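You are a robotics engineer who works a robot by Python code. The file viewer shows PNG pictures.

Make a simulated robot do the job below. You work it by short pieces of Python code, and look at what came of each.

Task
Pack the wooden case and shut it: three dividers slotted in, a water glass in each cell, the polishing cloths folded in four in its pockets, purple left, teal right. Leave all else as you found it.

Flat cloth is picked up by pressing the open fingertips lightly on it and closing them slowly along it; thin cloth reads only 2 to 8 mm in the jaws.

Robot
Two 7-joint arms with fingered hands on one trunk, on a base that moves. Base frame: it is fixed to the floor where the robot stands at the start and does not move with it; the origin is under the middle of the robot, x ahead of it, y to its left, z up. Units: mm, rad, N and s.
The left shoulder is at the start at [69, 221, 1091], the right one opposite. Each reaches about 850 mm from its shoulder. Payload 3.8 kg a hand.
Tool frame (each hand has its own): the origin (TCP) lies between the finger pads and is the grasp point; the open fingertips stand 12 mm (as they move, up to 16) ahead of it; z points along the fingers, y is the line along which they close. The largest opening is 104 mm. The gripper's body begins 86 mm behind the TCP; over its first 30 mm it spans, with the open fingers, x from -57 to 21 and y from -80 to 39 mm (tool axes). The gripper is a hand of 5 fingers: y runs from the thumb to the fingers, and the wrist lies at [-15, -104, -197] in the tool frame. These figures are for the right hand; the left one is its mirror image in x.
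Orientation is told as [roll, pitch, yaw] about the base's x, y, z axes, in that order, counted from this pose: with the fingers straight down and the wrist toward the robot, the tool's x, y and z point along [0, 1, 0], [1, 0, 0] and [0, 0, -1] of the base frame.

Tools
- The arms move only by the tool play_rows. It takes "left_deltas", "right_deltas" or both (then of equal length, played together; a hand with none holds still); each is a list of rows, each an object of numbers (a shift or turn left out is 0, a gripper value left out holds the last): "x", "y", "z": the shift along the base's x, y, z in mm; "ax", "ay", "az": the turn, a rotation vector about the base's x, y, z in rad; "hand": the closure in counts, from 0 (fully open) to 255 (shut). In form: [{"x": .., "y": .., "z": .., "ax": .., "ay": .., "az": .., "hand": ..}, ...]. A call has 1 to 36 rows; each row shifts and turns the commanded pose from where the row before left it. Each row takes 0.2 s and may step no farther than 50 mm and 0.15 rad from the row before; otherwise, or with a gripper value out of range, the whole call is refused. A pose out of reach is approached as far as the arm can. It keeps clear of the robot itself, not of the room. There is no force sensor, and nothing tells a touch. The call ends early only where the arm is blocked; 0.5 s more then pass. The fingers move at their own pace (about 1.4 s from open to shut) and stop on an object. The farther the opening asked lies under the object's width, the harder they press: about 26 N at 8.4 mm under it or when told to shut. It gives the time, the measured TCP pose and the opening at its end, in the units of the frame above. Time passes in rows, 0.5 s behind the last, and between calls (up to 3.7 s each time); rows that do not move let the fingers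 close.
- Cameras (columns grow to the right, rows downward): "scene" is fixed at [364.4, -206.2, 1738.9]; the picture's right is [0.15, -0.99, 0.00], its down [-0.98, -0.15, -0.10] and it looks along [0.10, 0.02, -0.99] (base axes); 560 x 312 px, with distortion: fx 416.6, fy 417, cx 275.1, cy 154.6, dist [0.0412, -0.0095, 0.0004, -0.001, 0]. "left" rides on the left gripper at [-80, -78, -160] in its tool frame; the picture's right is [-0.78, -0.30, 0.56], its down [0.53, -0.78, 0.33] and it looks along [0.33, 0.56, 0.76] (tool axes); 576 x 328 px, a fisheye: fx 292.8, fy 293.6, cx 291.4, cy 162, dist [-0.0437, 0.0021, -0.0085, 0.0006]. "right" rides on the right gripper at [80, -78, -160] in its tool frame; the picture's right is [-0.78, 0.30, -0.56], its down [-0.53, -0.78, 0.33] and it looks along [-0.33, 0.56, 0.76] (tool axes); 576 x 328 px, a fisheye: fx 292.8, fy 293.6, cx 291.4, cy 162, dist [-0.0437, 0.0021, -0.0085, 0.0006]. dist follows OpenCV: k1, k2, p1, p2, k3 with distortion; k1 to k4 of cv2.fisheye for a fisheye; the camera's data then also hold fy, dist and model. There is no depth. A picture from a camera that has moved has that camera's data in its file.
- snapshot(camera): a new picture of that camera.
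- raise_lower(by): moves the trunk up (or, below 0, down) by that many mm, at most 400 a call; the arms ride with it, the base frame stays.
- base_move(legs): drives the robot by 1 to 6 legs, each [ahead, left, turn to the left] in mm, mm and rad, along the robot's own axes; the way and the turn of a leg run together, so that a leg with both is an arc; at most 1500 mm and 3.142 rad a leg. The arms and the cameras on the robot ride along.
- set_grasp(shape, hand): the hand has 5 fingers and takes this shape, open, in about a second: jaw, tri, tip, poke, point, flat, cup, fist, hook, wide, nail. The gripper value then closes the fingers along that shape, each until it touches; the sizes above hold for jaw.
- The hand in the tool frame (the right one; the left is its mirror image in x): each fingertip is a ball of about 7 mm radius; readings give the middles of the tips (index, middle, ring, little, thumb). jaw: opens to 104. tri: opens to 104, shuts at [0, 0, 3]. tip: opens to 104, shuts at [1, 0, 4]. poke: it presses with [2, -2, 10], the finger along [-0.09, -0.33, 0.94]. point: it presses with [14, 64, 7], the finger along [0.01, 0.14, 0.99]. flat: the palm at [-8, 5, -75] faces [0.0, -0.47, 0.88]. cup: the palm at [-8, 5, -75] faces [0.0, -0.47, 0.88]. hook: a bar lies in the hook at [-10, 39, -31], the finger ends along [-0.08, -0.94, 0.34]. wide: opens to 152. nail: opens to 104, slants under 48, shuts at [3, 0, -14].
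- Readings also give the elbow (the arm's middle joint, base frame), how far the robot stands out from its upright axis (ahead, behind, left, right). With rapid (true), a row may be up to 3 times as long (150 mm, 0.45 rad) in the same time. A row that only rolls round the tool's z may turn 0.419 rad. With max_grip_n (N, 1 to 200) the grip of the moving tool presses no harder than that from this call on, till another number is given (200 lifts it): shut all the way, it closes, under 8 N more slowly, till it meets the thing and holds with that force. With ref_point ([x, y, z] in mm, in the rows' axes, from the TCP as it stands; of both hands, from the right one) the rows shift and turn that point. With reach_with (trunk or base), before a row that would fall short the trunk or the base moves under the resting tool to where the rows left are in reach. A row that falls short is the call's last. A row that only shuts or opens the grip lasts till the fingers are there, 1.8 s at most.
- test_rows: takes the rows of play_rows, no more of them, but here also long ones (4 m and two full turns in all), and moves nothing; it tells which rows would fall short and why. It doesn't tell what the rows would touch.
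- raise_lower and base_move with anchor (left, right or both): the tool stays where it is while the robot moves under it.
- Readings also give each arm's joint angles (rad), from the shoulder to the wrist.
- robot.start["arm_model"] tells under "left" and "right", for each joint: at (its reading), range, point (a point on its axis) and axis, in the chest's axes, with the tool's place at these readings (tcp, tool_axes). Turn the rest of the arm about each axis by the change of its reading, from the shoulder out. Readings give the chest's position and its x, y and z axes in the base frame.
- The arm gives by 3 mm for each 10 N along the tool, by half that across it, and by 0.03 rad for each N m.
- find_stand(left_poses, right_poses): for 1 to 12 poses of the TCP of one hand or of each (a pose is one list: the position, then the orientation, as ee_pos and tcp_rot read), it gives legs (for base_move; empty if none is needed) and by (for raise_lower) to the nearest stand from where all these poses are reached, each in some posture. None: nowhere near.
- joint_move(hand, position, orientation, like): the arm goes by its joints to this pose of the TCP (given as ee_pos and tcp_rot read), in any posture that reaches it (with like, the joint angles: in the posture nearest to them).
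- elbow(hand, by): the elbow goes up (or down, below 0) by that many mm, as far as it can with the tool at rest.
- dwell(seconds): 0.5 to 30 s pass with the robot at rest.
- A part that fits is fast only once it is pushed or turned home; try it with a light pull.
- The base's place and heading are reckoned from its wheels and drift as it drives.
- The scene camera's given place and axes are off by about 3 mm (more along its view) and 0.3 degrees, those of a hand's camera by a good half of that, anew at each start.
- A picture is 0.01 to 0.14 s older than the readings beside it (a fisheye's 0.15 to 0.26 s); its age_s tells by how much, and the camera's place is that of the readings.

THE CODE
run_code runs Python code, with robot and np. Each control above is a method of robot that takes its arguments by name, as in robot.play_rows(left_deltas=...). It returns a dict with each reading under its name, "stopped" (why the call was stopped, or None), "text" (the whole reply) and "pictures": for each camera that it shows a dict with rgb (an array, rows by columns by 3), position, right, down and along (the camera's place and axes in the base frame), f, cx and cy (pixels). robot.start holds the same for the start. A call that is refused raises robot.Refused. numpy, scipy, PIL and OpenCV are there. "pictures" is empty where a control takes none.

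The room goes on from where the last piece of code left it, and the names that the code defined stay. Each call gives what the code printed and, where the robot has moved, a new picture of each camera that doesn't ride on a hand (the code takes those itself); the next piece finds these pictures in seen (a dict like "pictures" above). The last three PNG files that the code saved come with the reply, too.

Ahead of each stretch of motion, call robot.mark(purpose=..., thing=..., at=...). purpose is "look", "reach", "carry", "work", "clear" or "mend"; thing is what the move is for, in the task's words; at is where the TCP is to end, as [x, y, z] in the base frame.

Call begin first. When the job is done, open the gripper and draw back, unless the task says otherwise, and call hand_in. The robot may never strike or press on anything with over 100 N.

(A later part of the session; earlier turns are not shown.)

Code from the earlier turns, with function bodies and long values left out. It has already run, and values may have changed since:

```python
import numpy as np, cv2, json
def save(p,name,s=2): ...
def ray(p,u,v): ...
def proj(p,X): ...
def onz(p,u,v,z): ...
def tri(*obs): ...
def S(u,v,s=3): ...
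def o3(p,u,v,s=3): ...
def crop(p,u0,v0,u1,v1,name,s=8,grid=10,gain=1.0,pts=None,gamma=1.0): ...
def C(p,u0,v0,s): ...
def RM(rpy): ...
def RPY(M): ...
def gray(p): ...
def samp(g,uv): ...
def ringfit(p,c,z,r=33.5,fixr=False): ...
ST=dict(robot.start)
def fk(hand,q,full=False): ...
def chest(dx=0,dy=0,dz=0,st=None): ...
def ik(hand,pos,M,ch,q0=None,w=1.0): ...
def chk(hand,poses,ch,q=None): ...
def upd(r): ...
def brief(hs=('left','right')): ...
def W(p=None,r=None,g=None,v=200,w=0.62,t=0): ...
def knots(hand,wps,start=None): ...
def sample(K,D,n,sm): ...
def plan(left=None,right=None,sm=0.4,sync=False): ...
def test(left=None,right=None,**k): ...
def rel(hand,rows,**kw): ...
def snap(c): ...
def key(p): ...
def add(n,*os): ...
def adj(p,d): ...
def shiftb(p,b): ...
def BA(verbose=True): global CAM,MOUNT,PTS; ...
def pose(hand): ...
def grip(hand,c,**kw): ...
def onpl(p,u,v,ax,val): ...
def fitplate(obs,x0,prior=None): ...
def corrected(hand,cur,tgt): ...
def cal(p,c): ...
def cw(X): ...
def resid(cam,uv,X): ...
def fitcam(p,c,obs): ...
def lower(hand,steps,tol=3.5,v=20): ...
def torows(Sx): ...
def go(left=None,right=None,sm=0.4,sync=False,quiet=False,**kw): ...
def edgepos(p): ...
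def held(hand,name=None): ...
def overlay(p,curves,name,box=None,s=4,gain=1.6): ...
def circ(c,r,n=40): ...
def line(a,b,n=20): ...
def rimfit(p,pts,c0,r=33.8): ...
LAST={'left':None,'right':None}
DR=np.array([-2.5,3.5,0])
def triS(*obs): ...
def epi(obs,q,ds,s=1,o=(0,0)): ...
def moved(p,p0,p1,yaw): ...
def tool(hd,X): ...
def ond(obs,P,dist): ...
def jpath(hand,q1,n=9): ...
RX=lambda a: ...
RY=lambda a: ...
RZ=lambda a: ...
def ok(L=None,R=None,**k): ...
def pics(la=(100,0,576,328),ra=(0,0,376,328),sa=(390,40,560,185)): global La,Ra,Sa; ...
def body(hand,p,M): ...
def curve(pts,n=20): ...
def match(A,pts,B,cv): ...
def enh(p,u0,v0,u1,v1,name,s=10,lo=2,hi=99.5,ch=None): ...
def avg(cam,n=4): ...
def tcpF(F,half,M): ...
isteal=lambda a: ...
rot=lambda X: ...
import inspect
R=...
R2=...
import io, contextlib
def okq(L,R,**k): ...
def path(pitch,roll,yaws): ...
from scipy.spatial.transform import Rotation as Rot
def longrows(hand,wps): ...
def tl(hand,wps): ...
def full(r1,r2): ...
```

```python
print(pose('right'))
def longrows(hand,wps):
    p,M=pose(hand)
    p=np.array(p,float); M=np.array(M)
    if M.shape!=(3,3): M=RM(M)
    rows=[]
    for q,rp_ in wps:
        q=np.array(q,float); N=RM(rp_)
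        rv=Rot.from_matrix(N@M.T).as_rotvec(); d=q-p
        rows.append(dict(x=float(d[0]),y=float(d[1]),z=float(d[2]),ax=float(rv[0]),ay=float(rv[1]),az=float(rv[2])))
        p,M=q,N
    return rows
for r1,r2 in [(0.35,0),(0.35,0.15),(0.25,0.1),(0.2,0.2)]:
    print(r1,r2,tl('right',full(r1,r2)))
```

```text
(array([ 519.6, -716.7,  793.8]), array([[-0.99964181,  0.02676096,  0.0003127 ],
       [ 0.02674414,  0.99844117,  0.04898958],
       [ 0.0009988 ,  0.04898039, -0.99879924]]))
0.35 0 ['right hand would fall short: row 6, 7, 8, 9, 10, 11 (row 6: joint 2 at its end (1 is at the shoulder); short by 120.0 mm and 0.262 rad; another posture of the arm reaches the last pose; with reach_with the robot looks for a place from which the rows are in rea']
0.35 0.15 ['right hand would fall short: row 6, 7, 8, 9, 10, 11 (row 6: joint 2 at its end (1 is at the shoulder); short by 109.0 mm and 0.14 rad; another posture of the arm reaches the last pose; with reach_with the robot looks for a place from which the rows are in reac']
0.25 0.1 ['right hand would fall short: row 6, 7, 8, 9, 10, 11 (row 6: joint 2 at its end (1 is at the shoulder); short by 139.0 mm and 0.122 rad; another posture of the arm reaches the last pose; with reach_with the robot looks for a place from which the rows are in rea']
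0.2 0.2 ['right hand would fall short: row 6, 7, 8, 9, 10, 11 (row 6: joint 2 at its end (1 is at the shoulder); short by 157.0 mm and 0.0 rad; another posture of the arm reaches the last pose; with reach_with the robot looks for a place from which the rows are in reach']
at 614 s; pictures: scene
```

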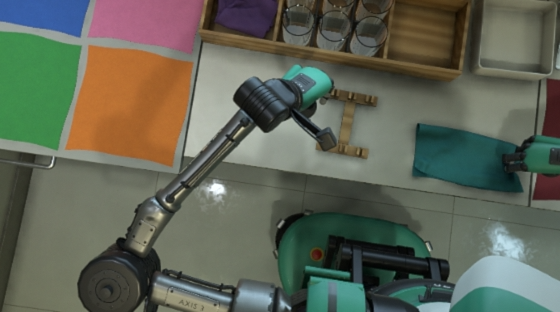

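```python
np.set_printoptions(precision=2,suppress=True)
for q0 in ([0.09,0.69,0.38,2.0,2.05,-0.98,0.55],[1.3,0.5,-1.0,1.6,1.8,-1.2,0.8],[1.8,0.7,-1.5,1.8,1.5,-1.2,1.0]):
    q=np.array(q0)
    print('--')
    for p_,rp_ in [([640,-490,1085],[0.1,-0.3,0]),([820,-473,1070],[0,-0.35,0]),([832,-473,996],[0,-0.3,0]),([725,-473,885],[0,-0.1,0]),([788,-473,820],[0,0.15,0])]:
        s=ik('right',np.array(p_,float),RM(rp_),chest(),q); q=s[0]; print(p_,s)
print('now')
for q0 in ([-0.77,1.86,0.59,2.04,2.28,-0.78,-1.3],[-0.3,1.0,0.3,2.04,2.28,-1.2,-1.3],[1.3,1.0,-1.3,2.04,2.28,-1.2,-1.3]):
    for p_,rp_ in [([517,-716,792],[0,-0.06,1.54]),([535,-600,1030],[0,-0.15,1.3]),([560,-560,1070],[0.1,-0.2,0.7])]:
        print(p_,ik('right',np.array(p_,float),RM(rp_),chest(),np.array(q0)))
print([ (i+1,r_) for i,r_ in enumerate(robot.start['arm_model']['right']['range'])])
```

```text
--
[640, -490, 1085] (array([ 1.99,  0.51, -1.32,  1.99,  0.95, -1.61,  1.43]), np.float64(0.0), np.float64(0.0), np.float64(0.39), array([ 449., -841., 1155.]))
[820, -473, 1070] (array([ 1.98,  0.2 , -1.47,  1.24,  0.84, -1.27,  1.11]), np.float64(0.0), np.float64(0.0), np.float64(0.6), array([ 472., -754., 1152.]))
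[832, -473, 996] (array([ 1.86,  0.19, -1.51,  1.2 ,  0.79, -1.2 ,  1.14]), np.float64(0.0), np.float64(0.0), np.float64(0.59), array([ 478., -750., 1118.]))
[725, -473, 885] (array([ 1.76,  0.33, -1.6 ,  1.59,  0.82, -1.33,  1.36]), np.float64(0.0), np.float64(0.0), np.float64(0.67), array([ 473., -791., 1084.]))
[788, -473, 820] (array([ 1.64,  0.07, -1.52,  0.93,  1.04, -1.21,  0.94]), np.float64(0.0), np.float64(0.0), np.float64(0.47), array([ 477., -716., 1051.]))
--
[640, -490, 1085] (array([ 2.16,  0.53, -1.49,  1.99,  1.05, -1.5 ,  1.5 ]), np.float64(0.0), np.float64(0.0), np.float64(0.51), array([ 433., -847., 1194.]))
[820, -473, 1070] (array([ 2.05,  0.21, -1.57,  1.24,  0.92, -1.22,  1.15]), np.float64(0.0), np.float64(0.0), np.float64(0.61), array([ 468., -755., 1168.]))
[832, -473, 996] (array([ 1.91,  0.19, -1.57,  1.2 ,  0.83, -1.17,  1.17]), np.float64(0.0), np.float64(0.0), np.float64(0.59), array([ 477., -750., 1128.]))
[725, -473, 885] (array([ 1.78,  0.33, -1.63,  1.59,  0.84, -1.32,  1.38]), np.float64(0.0), np.float64(0.0), np.float64(0.69), array([ 473., -790., 1091.]))
[788, -473, 820] (array([ 1.65,  0.07, -1.53,  0.93,  1.05, -1.2 ,  0.94]), np.float64(0.0), np.float64(0.0), np.float64(0.47), array([ 478., -716., 1053.]))
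--
[640, -490, 1085] (array([ 2.24,  0.53, -1.57,  1.99,  1.1 , -1.44,  1.53]), np.float64(0.0), np.float64(0.0), np.float64(0.52), array([ 425., -847., 1210.]))
[820, -473, 1070] (array([ 2.07,  0.21, -1.61,  1.24,  0.95, -1.21,  1.17]), np.float64(0.0), np.float64(0.0), np.float64(0.61), array([ 466., -755., 1175.]))
[832, -473, 996] (array([ 1.92,  0.19, -1.59,  1.2 ,  0.85, -1.16,  1.18]), np.float64(0.0), np.float64(0.0), np.float64(0.59), array([ 476., -750., 1132.]))
[725, -473, 885] (array([ 1.79,  0.33, -1.64,  1.59,  0.85, -1.31,  1.38]), np.float64(0.0), np.float64(0.0), np.float64(0.7), array([ 473., -790., 1093.]))
[788, -473, 820] (array([ 1.65,  0.07, -1.54,  0.93,  1.06, -1.2 ,  0.94]), np.float64(0.0), np.float64(0.0), np.float64(0.47), array([ 478., -716., 1054.]))
now
[517, -716, 792] (array([-0.71,  1.89,  0.51,  2.05,  2.33, -0.75, -1.34]), np.float64(0.0), np.float64(0.0), np.float64(0.44), array([ 287., -997., 1134.]))
[535, -600, 1030] (array([-0.55,  2.  ,  1.07,  2.15,  2.3 , -0.87, -0.48]), np.float64(0.0), np.float64(0.0), np.float64(0.36), array([ 298., -979., 1186.]))
[560, -560, 1070] (array([-0.35,  2.15,  1.  ,  2.23,  1.86, -0.72,  0.54]), np.float64(0.0), np.float64(0.0), np.float64(0.28), array([ 297., -955., 1237.]))
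[517, -716, 792] (array([ 0.34,  1.08, -0.25,  2.05,  1.69, -1.33, -1.03]), np.float64(0.0), np.float64(0.0), np.float64(0.47), array([ 235., -978.,  951.]))
[535, -600, 1030] (array([-0.53,  2.01,  1.04,  2.15,  2.32, -0.87, -0.49]), np.float64(0.0), np.float64(0.0), np.float64(0.36), array([ 297., -979., 1189.]))
[560, -560, 1070] (array([-0.32,  2.16,  0.97,  2.23,  1.87, -0.71,  0.54]), np.float64(0.0), np.float64(0.0), np.float64(0.28), array([ 294., -953., 1241.]))
[517, -716, 792] (array([ 1.2 ,  1.39, -1.28,  2.05,  2.  , -0.98, -1.14]), np.float64(0.0), np.float64(0.0), np.float64(0.47), array([  259., -1007.,  1055.]))
[535, -600, 1030] (array([ 1.66,  1.14, -1.06,  2.15,  1.96, -1.16, -0.27]), np.float64(0.0), np.float64(0.0), np.float64(0.36), array([ 333., -979., 1089.]))
[560, -560, 1070] (array([ 1.79,  1.01, -1.08,  2.23,  1.52, -1.19,  0.61]), np.float64(0.0), np.float64(0.0), np.float64(0.28), array([ 364., -958., 1107.]))
[(1, [-1.15192, 2.96706]), (2, [-0.40143, 2.56563]), (3, [-2.56563, 2.56563]), (4, [0.03491, 2.51327]), (5, [-2.86234, 2.86234]), (6, [-2.00713, 2.00713]), (7, [-3.00197, 3.00197])]
at 614 s; pictures: none, as the robot has not moved
```

```python
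robot.mark(purpose='carry',thing='teal cloth',at=[660,-485,1078])
r=robot.elbow(hand='right',by=-200)
print(r['stopped'],r['right_ee_pos'],r['right_tcp_rot'],r['right_joint angles'],r['right_elbow'],r['right_width'])
print(type(ST), list(ST.keys())[:5] if isinstance(ST,dict) else '')
brief(r)
LAST['right']=None
for r1,r2 in [(0,0),(0.2,0),(0.35,0)]:
    print(r1,r2,tl('right',full(r1,r2)))
```

```text
None [517.3, -716.8, 791.6] [0.002, -0.06, 1.542] [-1.103, 1.773, 0.96, 2.042, 2.157, -0.862, -1.232] [272.6, -1006.3, 1096.7] 9.8
<class 'dict'> ['stopped', 'text', 'time_s', 'left_ee_pos', 'left_tcp_rot']
Traceback (most recent call last):
  File "code276", line 5, in <module>
    brief(r)
    ~~~~~^^^
  File "code7", line 8, in brief
    for hd in hs: print(hd,ST[hd+'_ee_pos'],ST[hd+'_tcp_rot'],'w',ST[hd+'_width'],'q',np.round(ST[hd+'_joint angles'],2).tolist(),'el',ST[hd+'_elbow'])
                           ~~^^^^^^^^^^^^^^
KeyError: 'stopped_ee_pos'
at 615 s; pictures: scene
```

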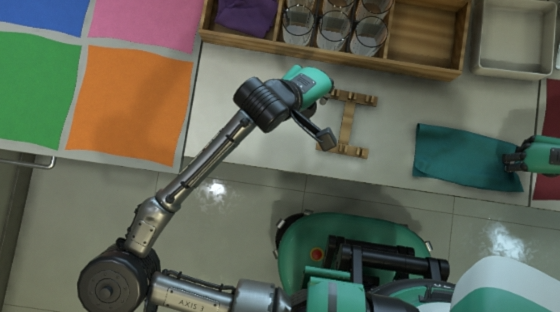

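```python
ST.update(r); LAST['right']=None
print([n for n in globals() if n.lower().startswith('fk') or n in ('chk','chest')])
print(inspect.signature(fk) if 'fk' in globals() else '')
qa=ik('right',np.array([545,-610,1050.]),RM([0.1,-0.15,1.3]),chest(),np.array([-0.6,2.0,1.07,2.15,2.3,-0.87,-0.48]))
print(qa)
qb=ik('right',np.array([650,-490,1085.]),RM([0.0,-0.3,0.0]),chest(),np.array([1.9,0.5,-1.25,2.0,1.0,-1.6,1.4]))
print(qb)
print(fk('right',qa[0],chest()) if 'fk' in globals() else '')
```

```text
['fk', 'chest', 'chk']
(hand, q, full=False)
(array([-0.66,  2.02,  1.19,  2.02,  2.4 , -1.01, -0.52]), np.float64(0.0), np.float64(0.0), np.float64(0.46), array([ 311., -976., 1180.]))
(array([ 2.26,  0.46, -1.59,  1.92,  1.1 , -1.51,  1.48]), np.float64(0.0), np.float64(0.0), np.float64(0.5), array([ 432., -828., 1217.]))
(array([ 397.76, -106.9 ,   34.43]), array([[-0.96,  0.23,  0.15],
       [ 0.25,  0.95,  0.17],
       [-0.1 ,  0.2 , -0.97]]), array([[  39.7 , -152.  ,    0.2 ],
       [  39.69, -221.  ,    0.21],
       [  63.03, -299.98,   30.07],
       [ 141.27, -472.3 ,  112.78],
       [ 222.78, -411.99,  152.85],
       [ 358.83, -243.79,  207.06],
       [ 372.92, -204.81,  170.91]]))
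at 615 s; pictures: none, as the robot has not moved
```

```python
cp=np.array(ST['chest position']); ca=np.array(ST['chest axes']).T
def fkb(hand,q):
    p,M,_=fk(hand,q); return cp+ca@p, ca@M
print(fkb('right',qa[0])[0], RPY(fkb('right',qa[0])[1]))
for qb_,nm in ((qb[0],'far'),(ik('right',np.array([590,-540,1075.]),RM([0.1,-0.2,0.4]),chest(),np.array([1.8,0.9,-1.1,2.2,1.5,-1.2,0.8]))[0],'near')):
    print(nm,qb_)
    for s in np.linspace(0,1,9):
        p,M=fkb('right',qa[0]+(qb_-qa[0])*s); print(round(s,2),p.round(),np.array(RPY(M)).round(2))
```

```text
Traceback (most recent call last):
  File "code278", line 4, in <module>
    print(fkb('right',qa[0])[0], RPY(fkb('right',qa[0])[1]))
          ~~~^^^^^^^^^^^^^^^
  File "code278", line 3, in fkb
    p,M,_=fk(hand,q); return cp+ca@p, ca@M
    ^^^^^
ValueError: not enough values to unpack (expected 3, got 2)
at 615 s; pictures: none, as the robot has not moved
```

```python
def fkb(hand,q):
    p,M=fk(hand,q); return cp+ca@p, ca@M
print(fkb('right',qa[0])[0], RPY(fkb('right',qa[0])[1]))
for qb_,nm in ((qb[0],'far'),(ik('right',np.array([590,-540,1075.]),RM([0.1,-0.2,0.4]),chest(),np.array([1.8,0.9,-1.1,2.2,1.5,-1.2,0.8]))[0],'near')):
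    print(nm,qb_)
    for s in np.linspace(0,1,9):
        p,M=fkb('right',qa[0]+(qb_-qa[0])*s); print(round(s,2),p.round(),np.array(RPY(M)).round(2))
```

```text
[ 545.   -610.04 1050.  ] [ 0.1  -0.15  1.3 ]
far [ 2.26  0.46 -1.59  1.92  1.1  -1.51  1.48]
0.0 [ 545. -610. 1050.] [ 0.1  -0.15  1.3 ]
0.12 [ 571. -712. 1055.] [ 0.14 -0.1   0.89]
0.25 [ 578. -776. 1046.] [ 0.27 -0.1   0.55]
0.38 [ 589. -785. 1028.] [ 0.45 -0.07  0.34]
0.5 [ 610. -740. 1017.] [ 0.58 -0.01  0.25]
0.62 [ 628. -661. 1025.] [0.6  0.06 0.24]
0.75 [ 633. -576. 1042.] [0.47 0.07 0.21]
0.88 [ 634. -513. 1059.] [ 0.24 -0.03  0.12]
1.0 [ 650. -490. 1085.] [ 0.  -0.3  0. ]
near [ 1.97  0.86 -1.25  2.18  1.3  -1.31  1.01]
0.0 [ 545. -610. 1050.] [ 0.1  -0.15  1.3 ]
0.12 [ 562. -688. 1053.] [ 0.09 -0.1   1.  ]
0.25 [ 567. -742. 1052.] [ 0.14 -0.11  0.74]
0.38 [ 571. -762. 1045.] [ 0.23 -0.13  0.55]
0.5 [ 580. -747. 1040.] [ 0.33 -0.14  0.43]
0.62 [ 590. -704. 1042.] [ 0.39 -0.14  0.39]
0.75 [ 595. -644. 1053.] [ 0.38 -0.14  0.4 ]
0.88 [ 593. -585. 1066.] [ 0.28 -0.15  0.41]
1.0 [ 590. -540. 1075.] [ 0.1 -0.2  0.4]
at 615 s; pictures: none, as the robot has not moved
```

```python
R=[W([519,-712,830],[0,-0.06,1.54],255,v=70),W([528,-665,930],[0.05,-0.1,1.5],255,v=130),W([545,-615,1060],[0.1,-0.15,1.3],255,v=130)]
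o=ok(None,R); print(o)
if o is True:
    robot.mark(purpose='carry',thing='teal cloth',at=[615,-515,1082])
    r=go(right=R)
    Ra=robot.snapshot(camera='right')['pictures']['right']
    La=robot.snapshot(camera='left')['pictures']['left']
    crop(La,250,0,576,250,'La.png',3,gain=1.5)
    crop(Ra,100,0,480,328,'Ra.png',2,gain=1.5)
```

```text
True
right [546.3, -615.7, 1056.3] [0.099, -0.146, 1.301] w 0.0 q [-0.52, 2.04, 1.04, 2.0, 2.48, -1.0, -0.58] el [301.4, -972.2, 1198.1]
t 618.4 stopped None chest [148.9, -504.3, 1097.9]
at 618 s; pictures: scene, La.png, Ra.png
```

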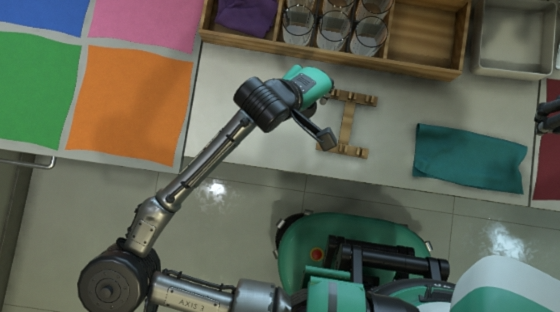

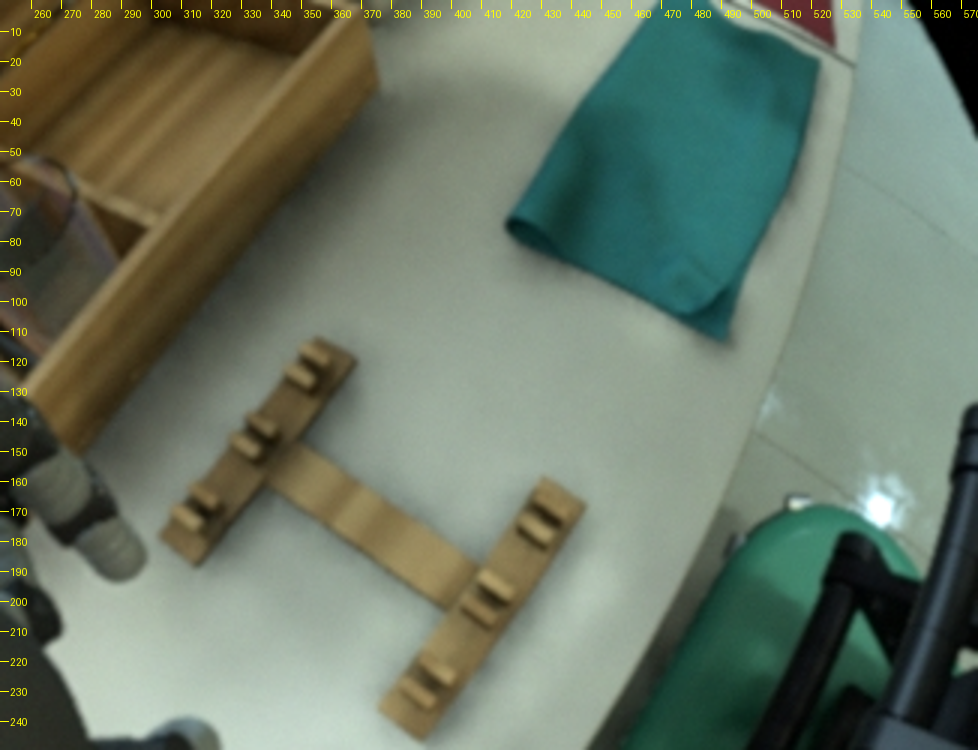

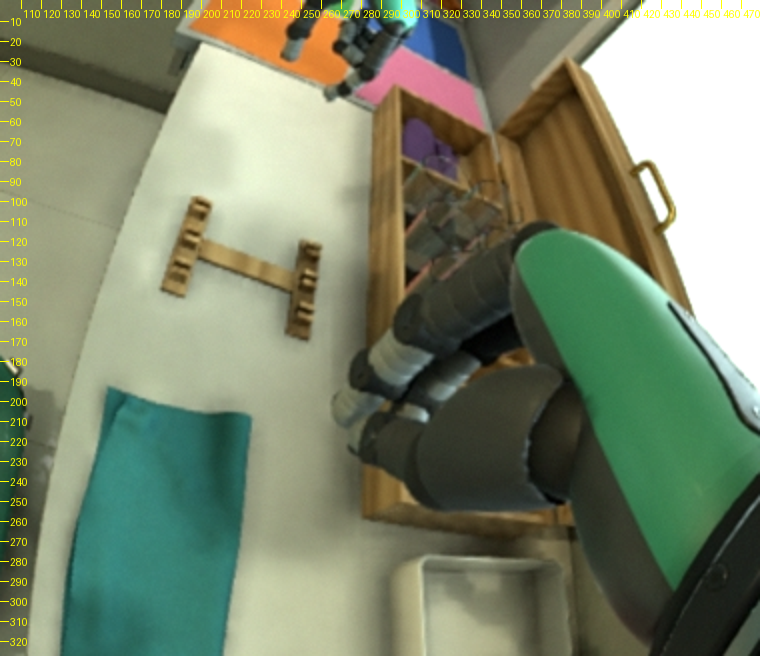

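```python
Sa=avg('scene',4); La=avg('left',3)
crop(Sa,400,110,550,210,'Sa.png',7,gain=1.3)
crop(La,400,0,550,125,'La.png',7,gain=1.5)
```

```text
at 618 s; pictures: Sa.png, La.png
```

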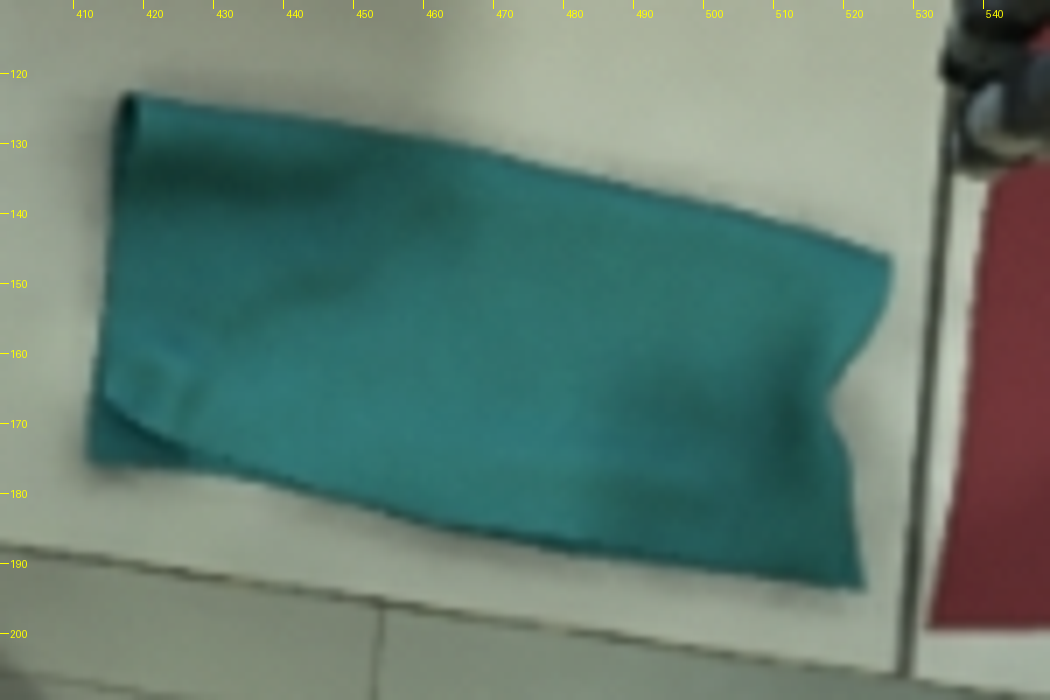

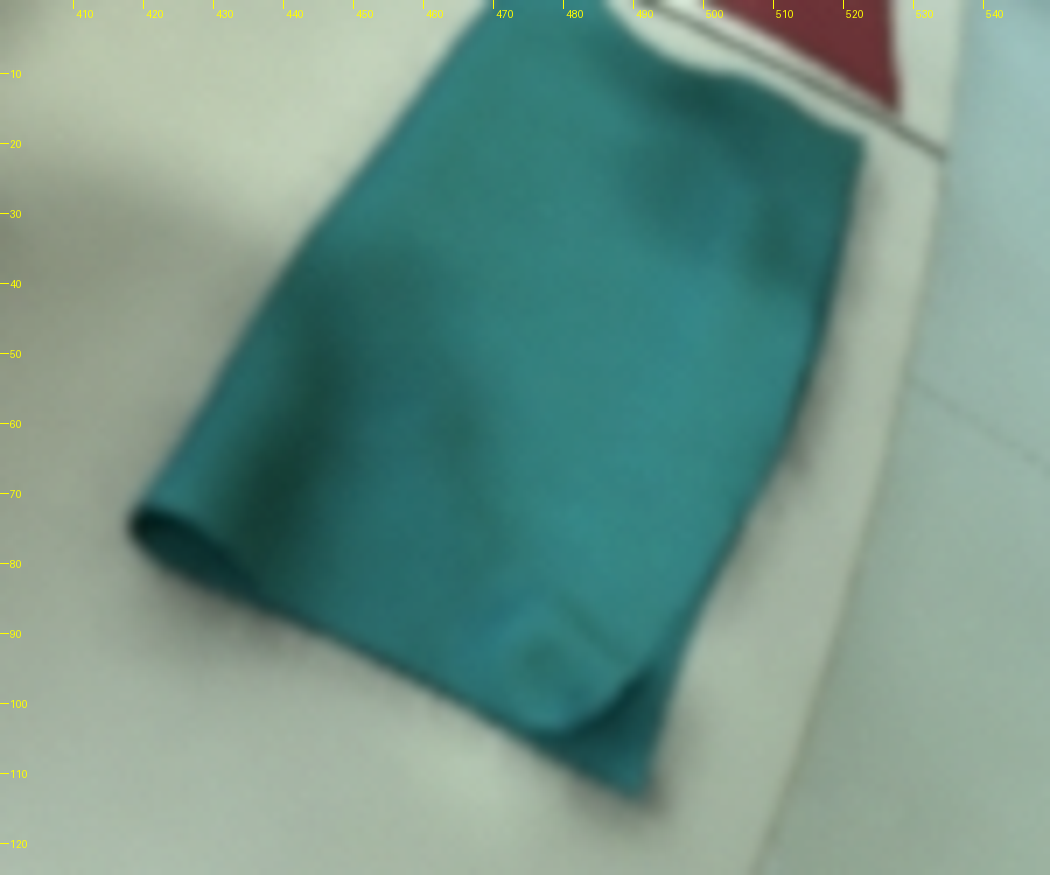

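```python
print('LL',triS((Sa,412,176),(La,491.5,114)),'UL',triS((Sa,414.5,166),(La,479,105)),'FL',triS((Sa,416.5,124),(La,418,73)))
print('end',[(onz(Sa,u,v,783)+DR).round(1) for u,v in [(415,145),(414.5,155)]],[onz(La,u,v,783).round(1) for u,v in [(440,88),(455,95)]])
rpE=[0,-0.10,-1.59]
wps=[([520,-490,850],rpE),([516,-520,790],rpE),([516,-525,830],rpE),([520,-560,930],[0,-0.1,-1.55]),([535,-590,1040],[0,-0.15,-1.35]),([590,-530,1078],[0,-0.25,-0.6]),([680,-475,1082],[0,-0.3,0]),
     ([820,-473,1070],[0,-0.35,0]),([832,-473,996],[0,-0.3,0]),([770,-473,960],[0,-0.25,0]),([725,-473,885],[0,-0.1,0]),([788,-473,820],[0,0.15,0]),([785,-473,900],[0,0.1,0])]
print(tl('left',wps))
print(tl('right',[([520,-760,1020],[0.25,-0.1,0.9]),([490,-830,980],[0.3,0,0.7])]))
```

```text
LL (array([ 462.1, -497.6,  783.8]), [1.8, 1.8]) UL (array([ 485. , -500. ,  784.4]), [1.1, 1.1]) FL (array([ 578.2, -485.2,  807.8]), [2.6, 2.6])
end [array([ 532.3, -495.7,  783. ]), array([ 509.2, -497.3,  783. ])] [array([ 548.8, -494.8,  783. ]), array([ 524.3, -496.1,  783. ])]
['every row is in reach']
['every row is in reach']
at 618 s; pictures: scene
```

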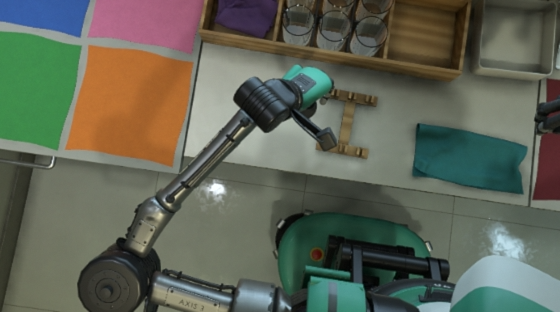

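```python
r=robot.set_grasp(shape='tri',hand='left'); ST.update(r); LAST['left']=None; LAST['right']=None
G=np.array([514,-522.5,789.5])
L=[W([525,-420,900],[-0.1,0.0,-1.2],112,v=200),W([515,-512,835],rpE,112,v=160),W(G+[0,0,20],rpE,112,v=90)]
R=[W([520,-730,1030],[0.2,-0.1,1.0],170,v=200),W([495,-810,990],[0.3,0,0.7],170,v=200),W([490,-830,980],[0.3,0,0.7],170,v=100)]
o=ok(L,R,sync=True); print(o)
if o is True:
    robot.mark(purpose='reach',thing='teal cloth',at=G.tolist())
    r=go(left=L,right=R,sync=True)
    La=robot.snapshot(camera='left')['pictures']['left']
    crop(La,180,100,420,328,'La.png',4,gain=1.6)
    print(r['left_fingertips'])
```

```text
True
left [513.9, -525.4, 809.4] [0.0, -0.102, -1.596] w 58.2 q [1.52, 0.78, -1.58, 2.04, 1.63, -0.78, -0.46] el [408.0, -96.4, 1034.6]
right [491.5, -830.6, 982.0] [0.301, 0.001, 0.695] w 33.6 q [-0.42, 1.26, 1.01, 2.1, 2.0, -1.47, -0.22] el [161.5, -1009.2, 1028.5]
t 622.5 stopped None chest [148.9, -504.5, 1097.8]
[[-7.7, 35.7, 4.0], [9.2, 36.4, 4.3], [24.9, -7.0, -55.2], [35.6, -8.1, -61.7], [0.2, -37.8, 2.6]]
at 623 s; pictures: scene, La.png
```

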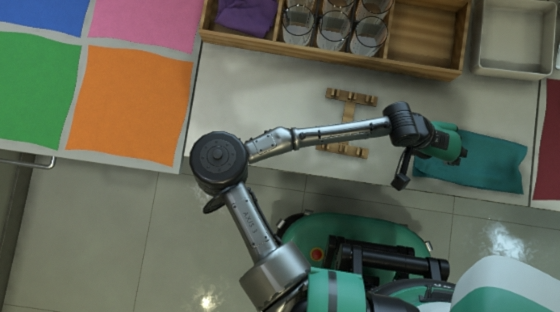

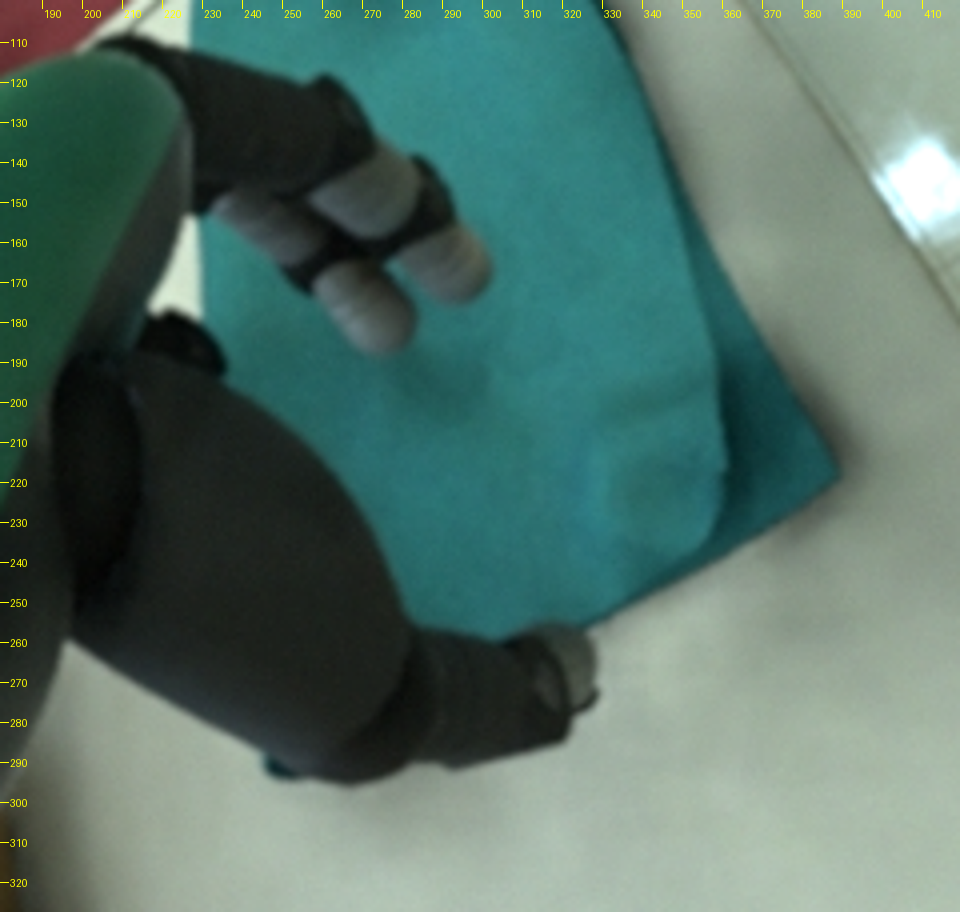

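```python
print(onz(La,327,256,781),onz(La,355,240,781),onz(La,390,218,783))
r=go(left=[W(G+[0,0,9],rpE,112,v=60),W(G,rpE,112,v=25)])
M_=RM(r['left_tcp_rot']); print([(np.array(r['left_ee_pos'])+M_@np.array(t)).round(1) for t in np.array(r['left_fingertips'])[[0,1,4]]], r['left_fingertips'])
La=robot.snapshot(camera='left')['pictures']['left']
crop(La,220,130,400,310,'La.png',5,gain=1.6)
```

```text
[ 517.14 -500.8   781.  ] [ 493.54 -501.06  781.  ] [ 464.96 -500.88  783.  ]
left [513.2, -521.9, 793.8] [0.004, -0.098, -1.588] w 57.8 q [1.52, 0.78, -1.62, 2.03, 1.61, -0.75, -0.47] el [406.2, -97.3, 1028.9]
t 623.7 stopped None chest [147.3, -504.5, 1098.8]
[array([ 504.9, -557.7,  793.3]), array([ 521.8, -558.7,  793.1]), array([ 514.1, -485.2,  786.3])] [[-7.7, 35.7, 4.0], [9.2, 36.4, 4.3], [24.9, -7.0, -55.2], [35.6, -8.1, -61.7], [0.3, -37.3, 3.9]]
at 624 s; pictures: scene, La.png
```

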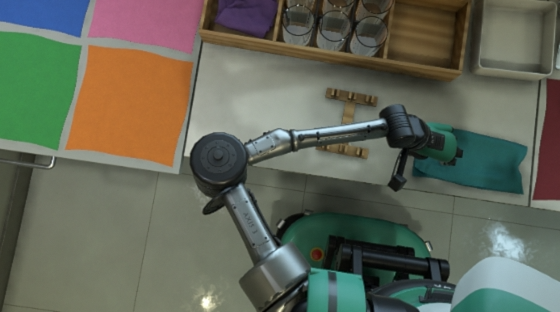

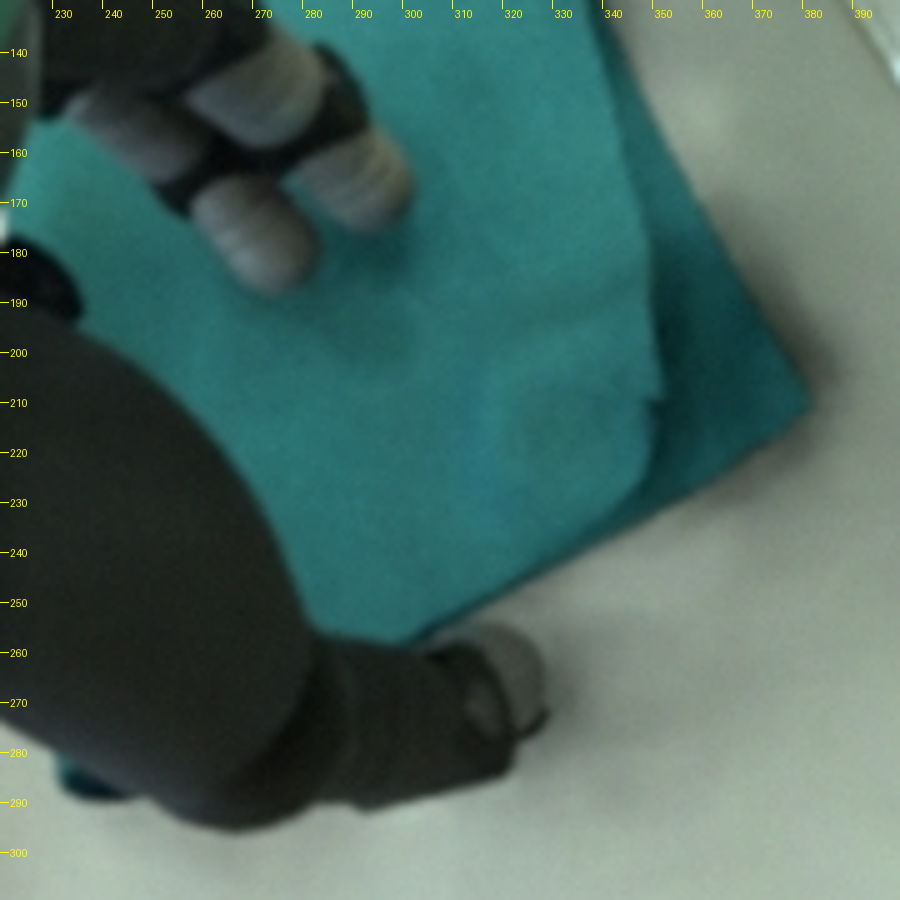

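```python
rpE=[0,-0.02,-1.59]
G=np.array([514,-525,788.5])
r=go(left=[W([514,-524,794],[0,-0.06,-1.59],112,t=0.2),W(G,rpE,112,t=0.4)])
r=robot.dwell(seconds=0.5); ST.update(r)
M_=RM(r['left_tcp_rot']); print(r['left_ee_pos'],[(np.array(r['left_ee_pos'])+M_@np.array(t)).round(1) for t in np.array(r['left_fingertips'])[[0,1,4]]], r['left_fingertips'])
La=robot.snapshot(camera='left')['pictures']['left']
crop(La,220,130,400,310,'La.png',5,gain=1.6)
```

```text
left [513.9, -523.3, 792.1] [0.003, -0.019, -1.593] w 59.5 q [1.55, 0.72, -1.64, 2.01, 1.56, -0.82, -0.39] el [415.9, -113.5, 1035.5]
t 625.2 stopped None chest [147.6, -504.3, 1098.6]
[513.9, -523.1, 792.4] [array([ 504.4, -558.8,  788.7]), array([ 520.7, -558.9,  788.9]), array([ 515.2, -484.7,  788.5])] [[-8.7, 35.8, 4.3], [7.6, 35.6, 4.2], [24.9, -7.0, -55.2], [35.6, -8.1, -61.7], [0.4, -38.5, 3.2]]
at 626 s; pictures: scene, La.png
```

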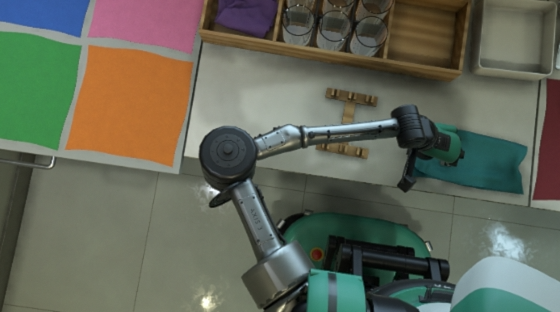

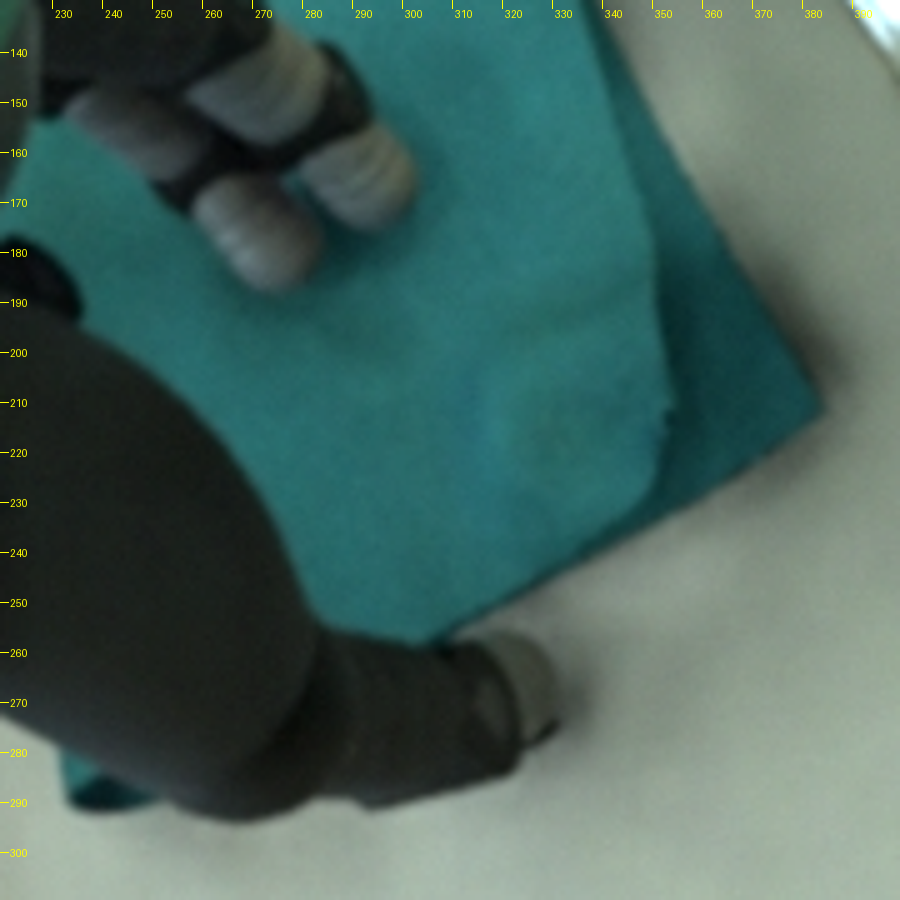

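```python
rows=[{'hand':int(min(255,112+13*i)),'z':-0.2} for i in range(1,12)]+[{'hand':255}]*4
r=robot.play_rows(left_deltas=rows,max_grip_n=15); ST.update(r); LAST['left']=None
print(r['left_ee_pos'],r['left_width'],r['left_fingertips'])
La=robot.snapshot(camera='left')['pictures']['left']
crop(La,200,110,420,320,'La.png',5,gain=1.6)
```

```text
[514.5, -527.4, 791.9] 14.5 [[-7.7, 12.9, 2.5], [9.8, 12.9, 1.5], [25.0, -4.8, -66.5], [36.7, -6.6, -70.6], [-1.1, -3.5, -1.7]]
at 630 s; pictures: scene, La.png
```

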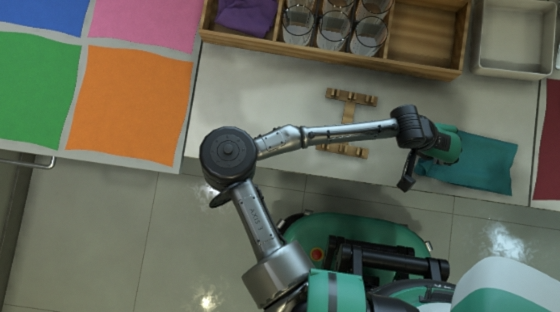

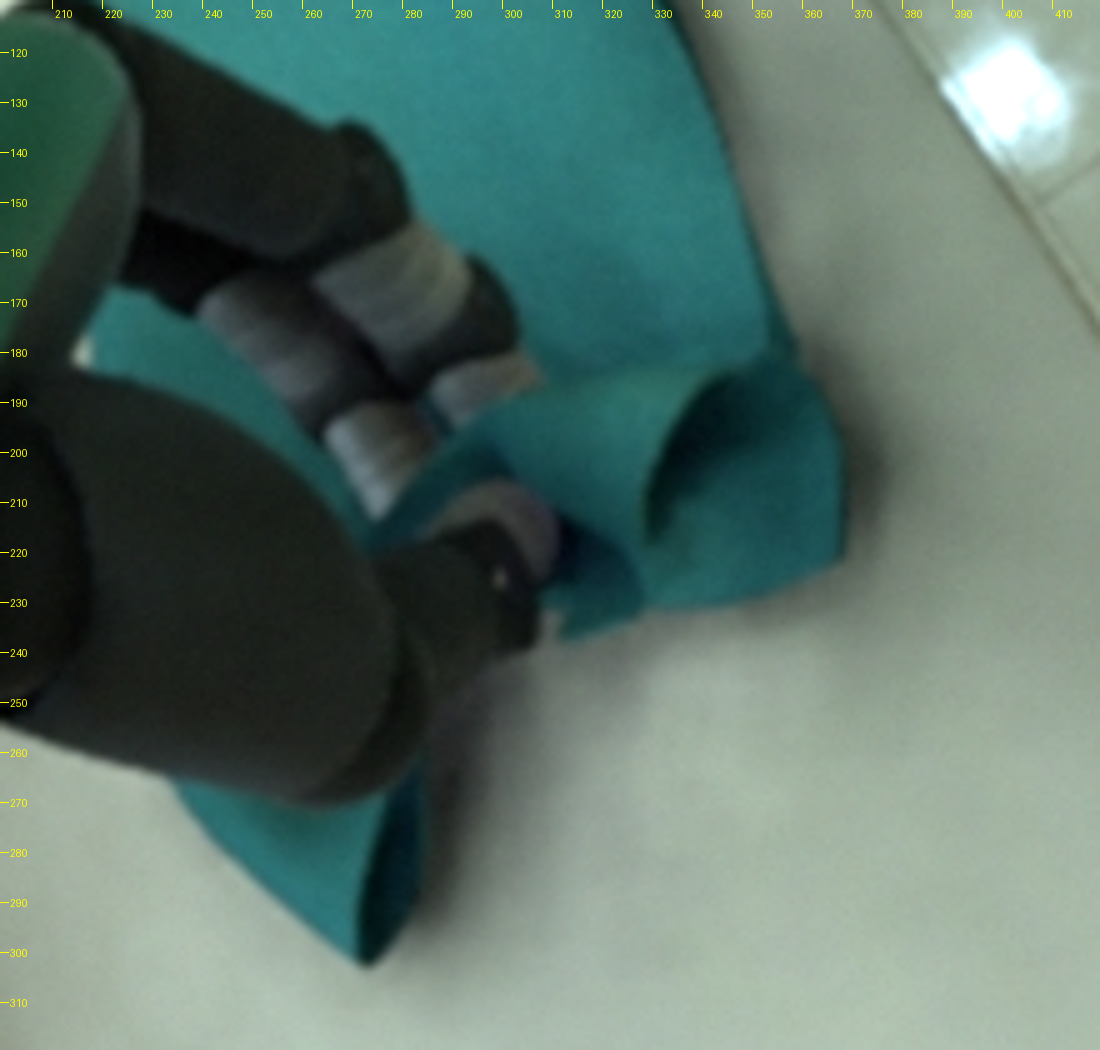

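```python
L=[W([515,-528,835],[0,-0.05,-1.59],255,v=70),W([520,-560,935],[0,-0.1,-1.55],255,v=130),W([535,-590,1040],[0,-0.15,-1.3],255,v=130),W([585,-535,1080],[0,-0.25,-0.6],255,v=120,w=0.5),W([655,-476,1085],[0,-0.3,0],255,v=110,w=0.5)]
o=ok(L,None); print(o)
if o is True:
    robot.mark(purpose='carry',thing='teal cloth',at=[655,-476,1085])
    r=go(left=L)
    La=robot.snapshot(camera='left')['pictures']['left']
    Ra=robot.snapshot(camera='right')['pictures']['right']
    Sa=robot.snapshot(camera='scene')['pictures']['scene']
    crop(La,180,80,520,328,'La.png',3,gain=1.6)
    crop(Ra,0,0,576,328,'Ra.png',2,gain=1.5)
    crop(Sa,370,0,560,120,'Sa.png',6,gain=1.3)
```

```text
True
left [655.1, -475.1, 1077.0] [-0.007, -0.29, 0.004] w 0.0 q [2.21, 0.6, -1.56, 2.0, 1.07, -1.49, 1.42] el [421.6, -139.5, 1198.3]
t 636.3 stopped None chest [148.0, -503.7, 1099.4]
at 636 s; pictures: scene, La.png, Ra.png, Sa.png
```

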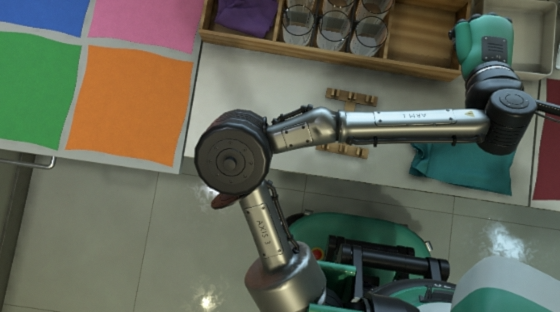

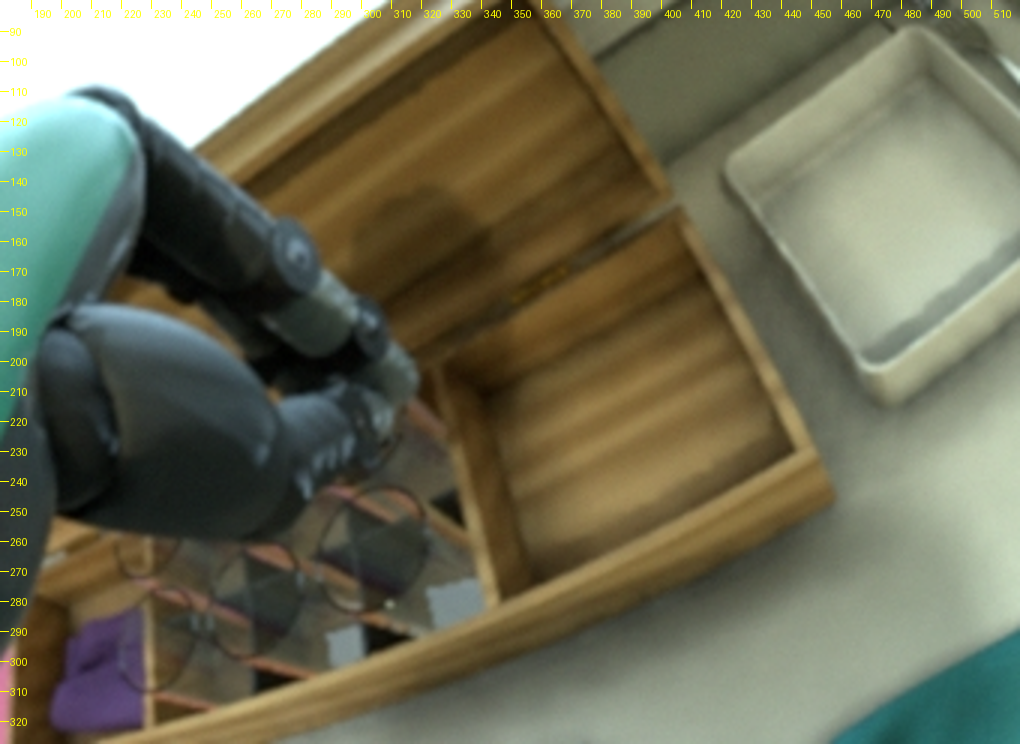

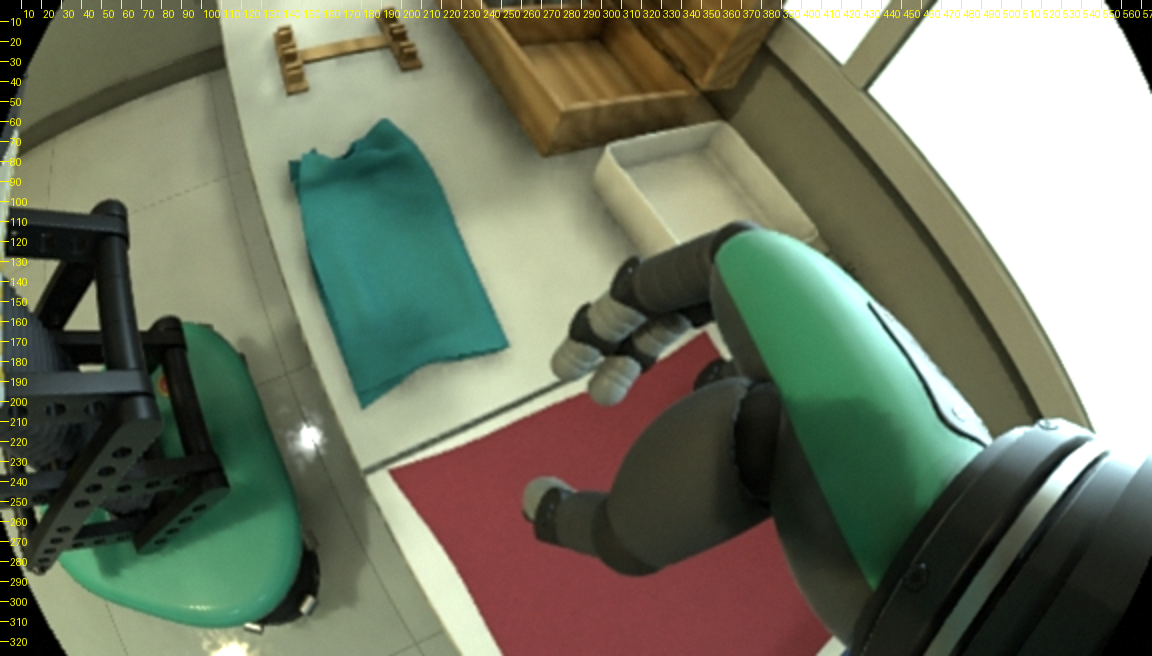

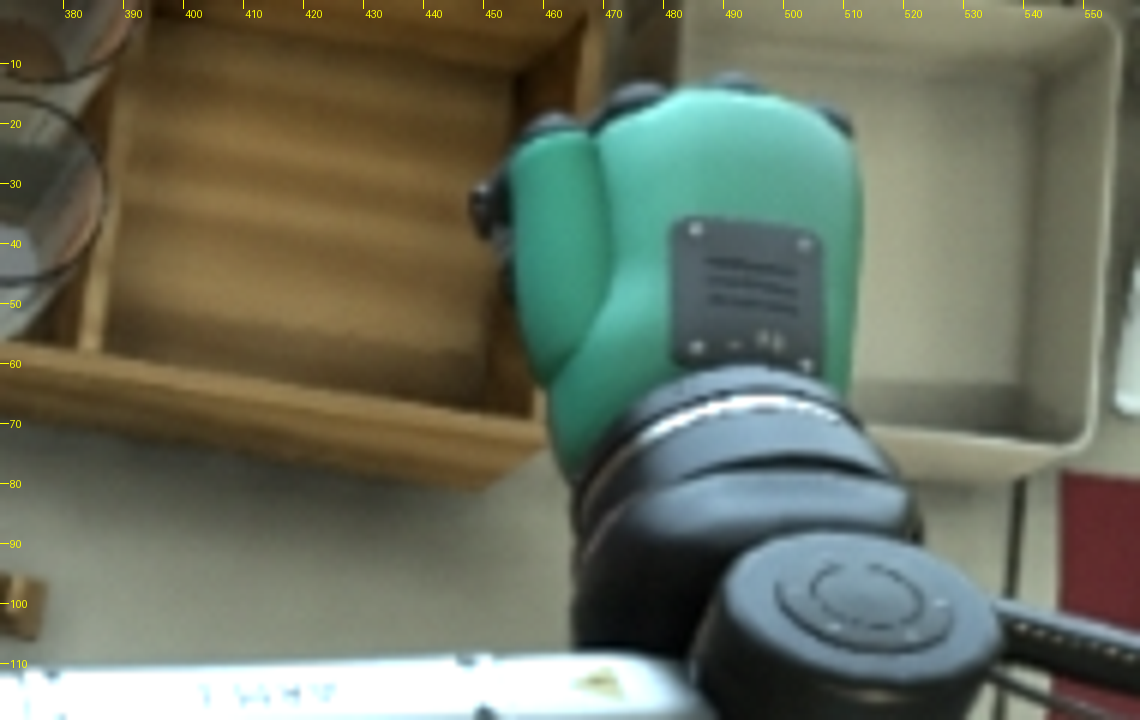

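```python
Ra=avg('right',4); Sa=avg('scene',4); La=avg('left',3)
crop(Ra,125,45,265,215,'Ra.png',6,gain=1.6)
crop(Sa,395,125,530,210,'Sa.png',8,gain=1.3)
crop(La,430,240,576,328,'La.png',6,gain=1.5)
```

```text
at 636 s; pictures: Ra.png, Sa.png, La.png
```

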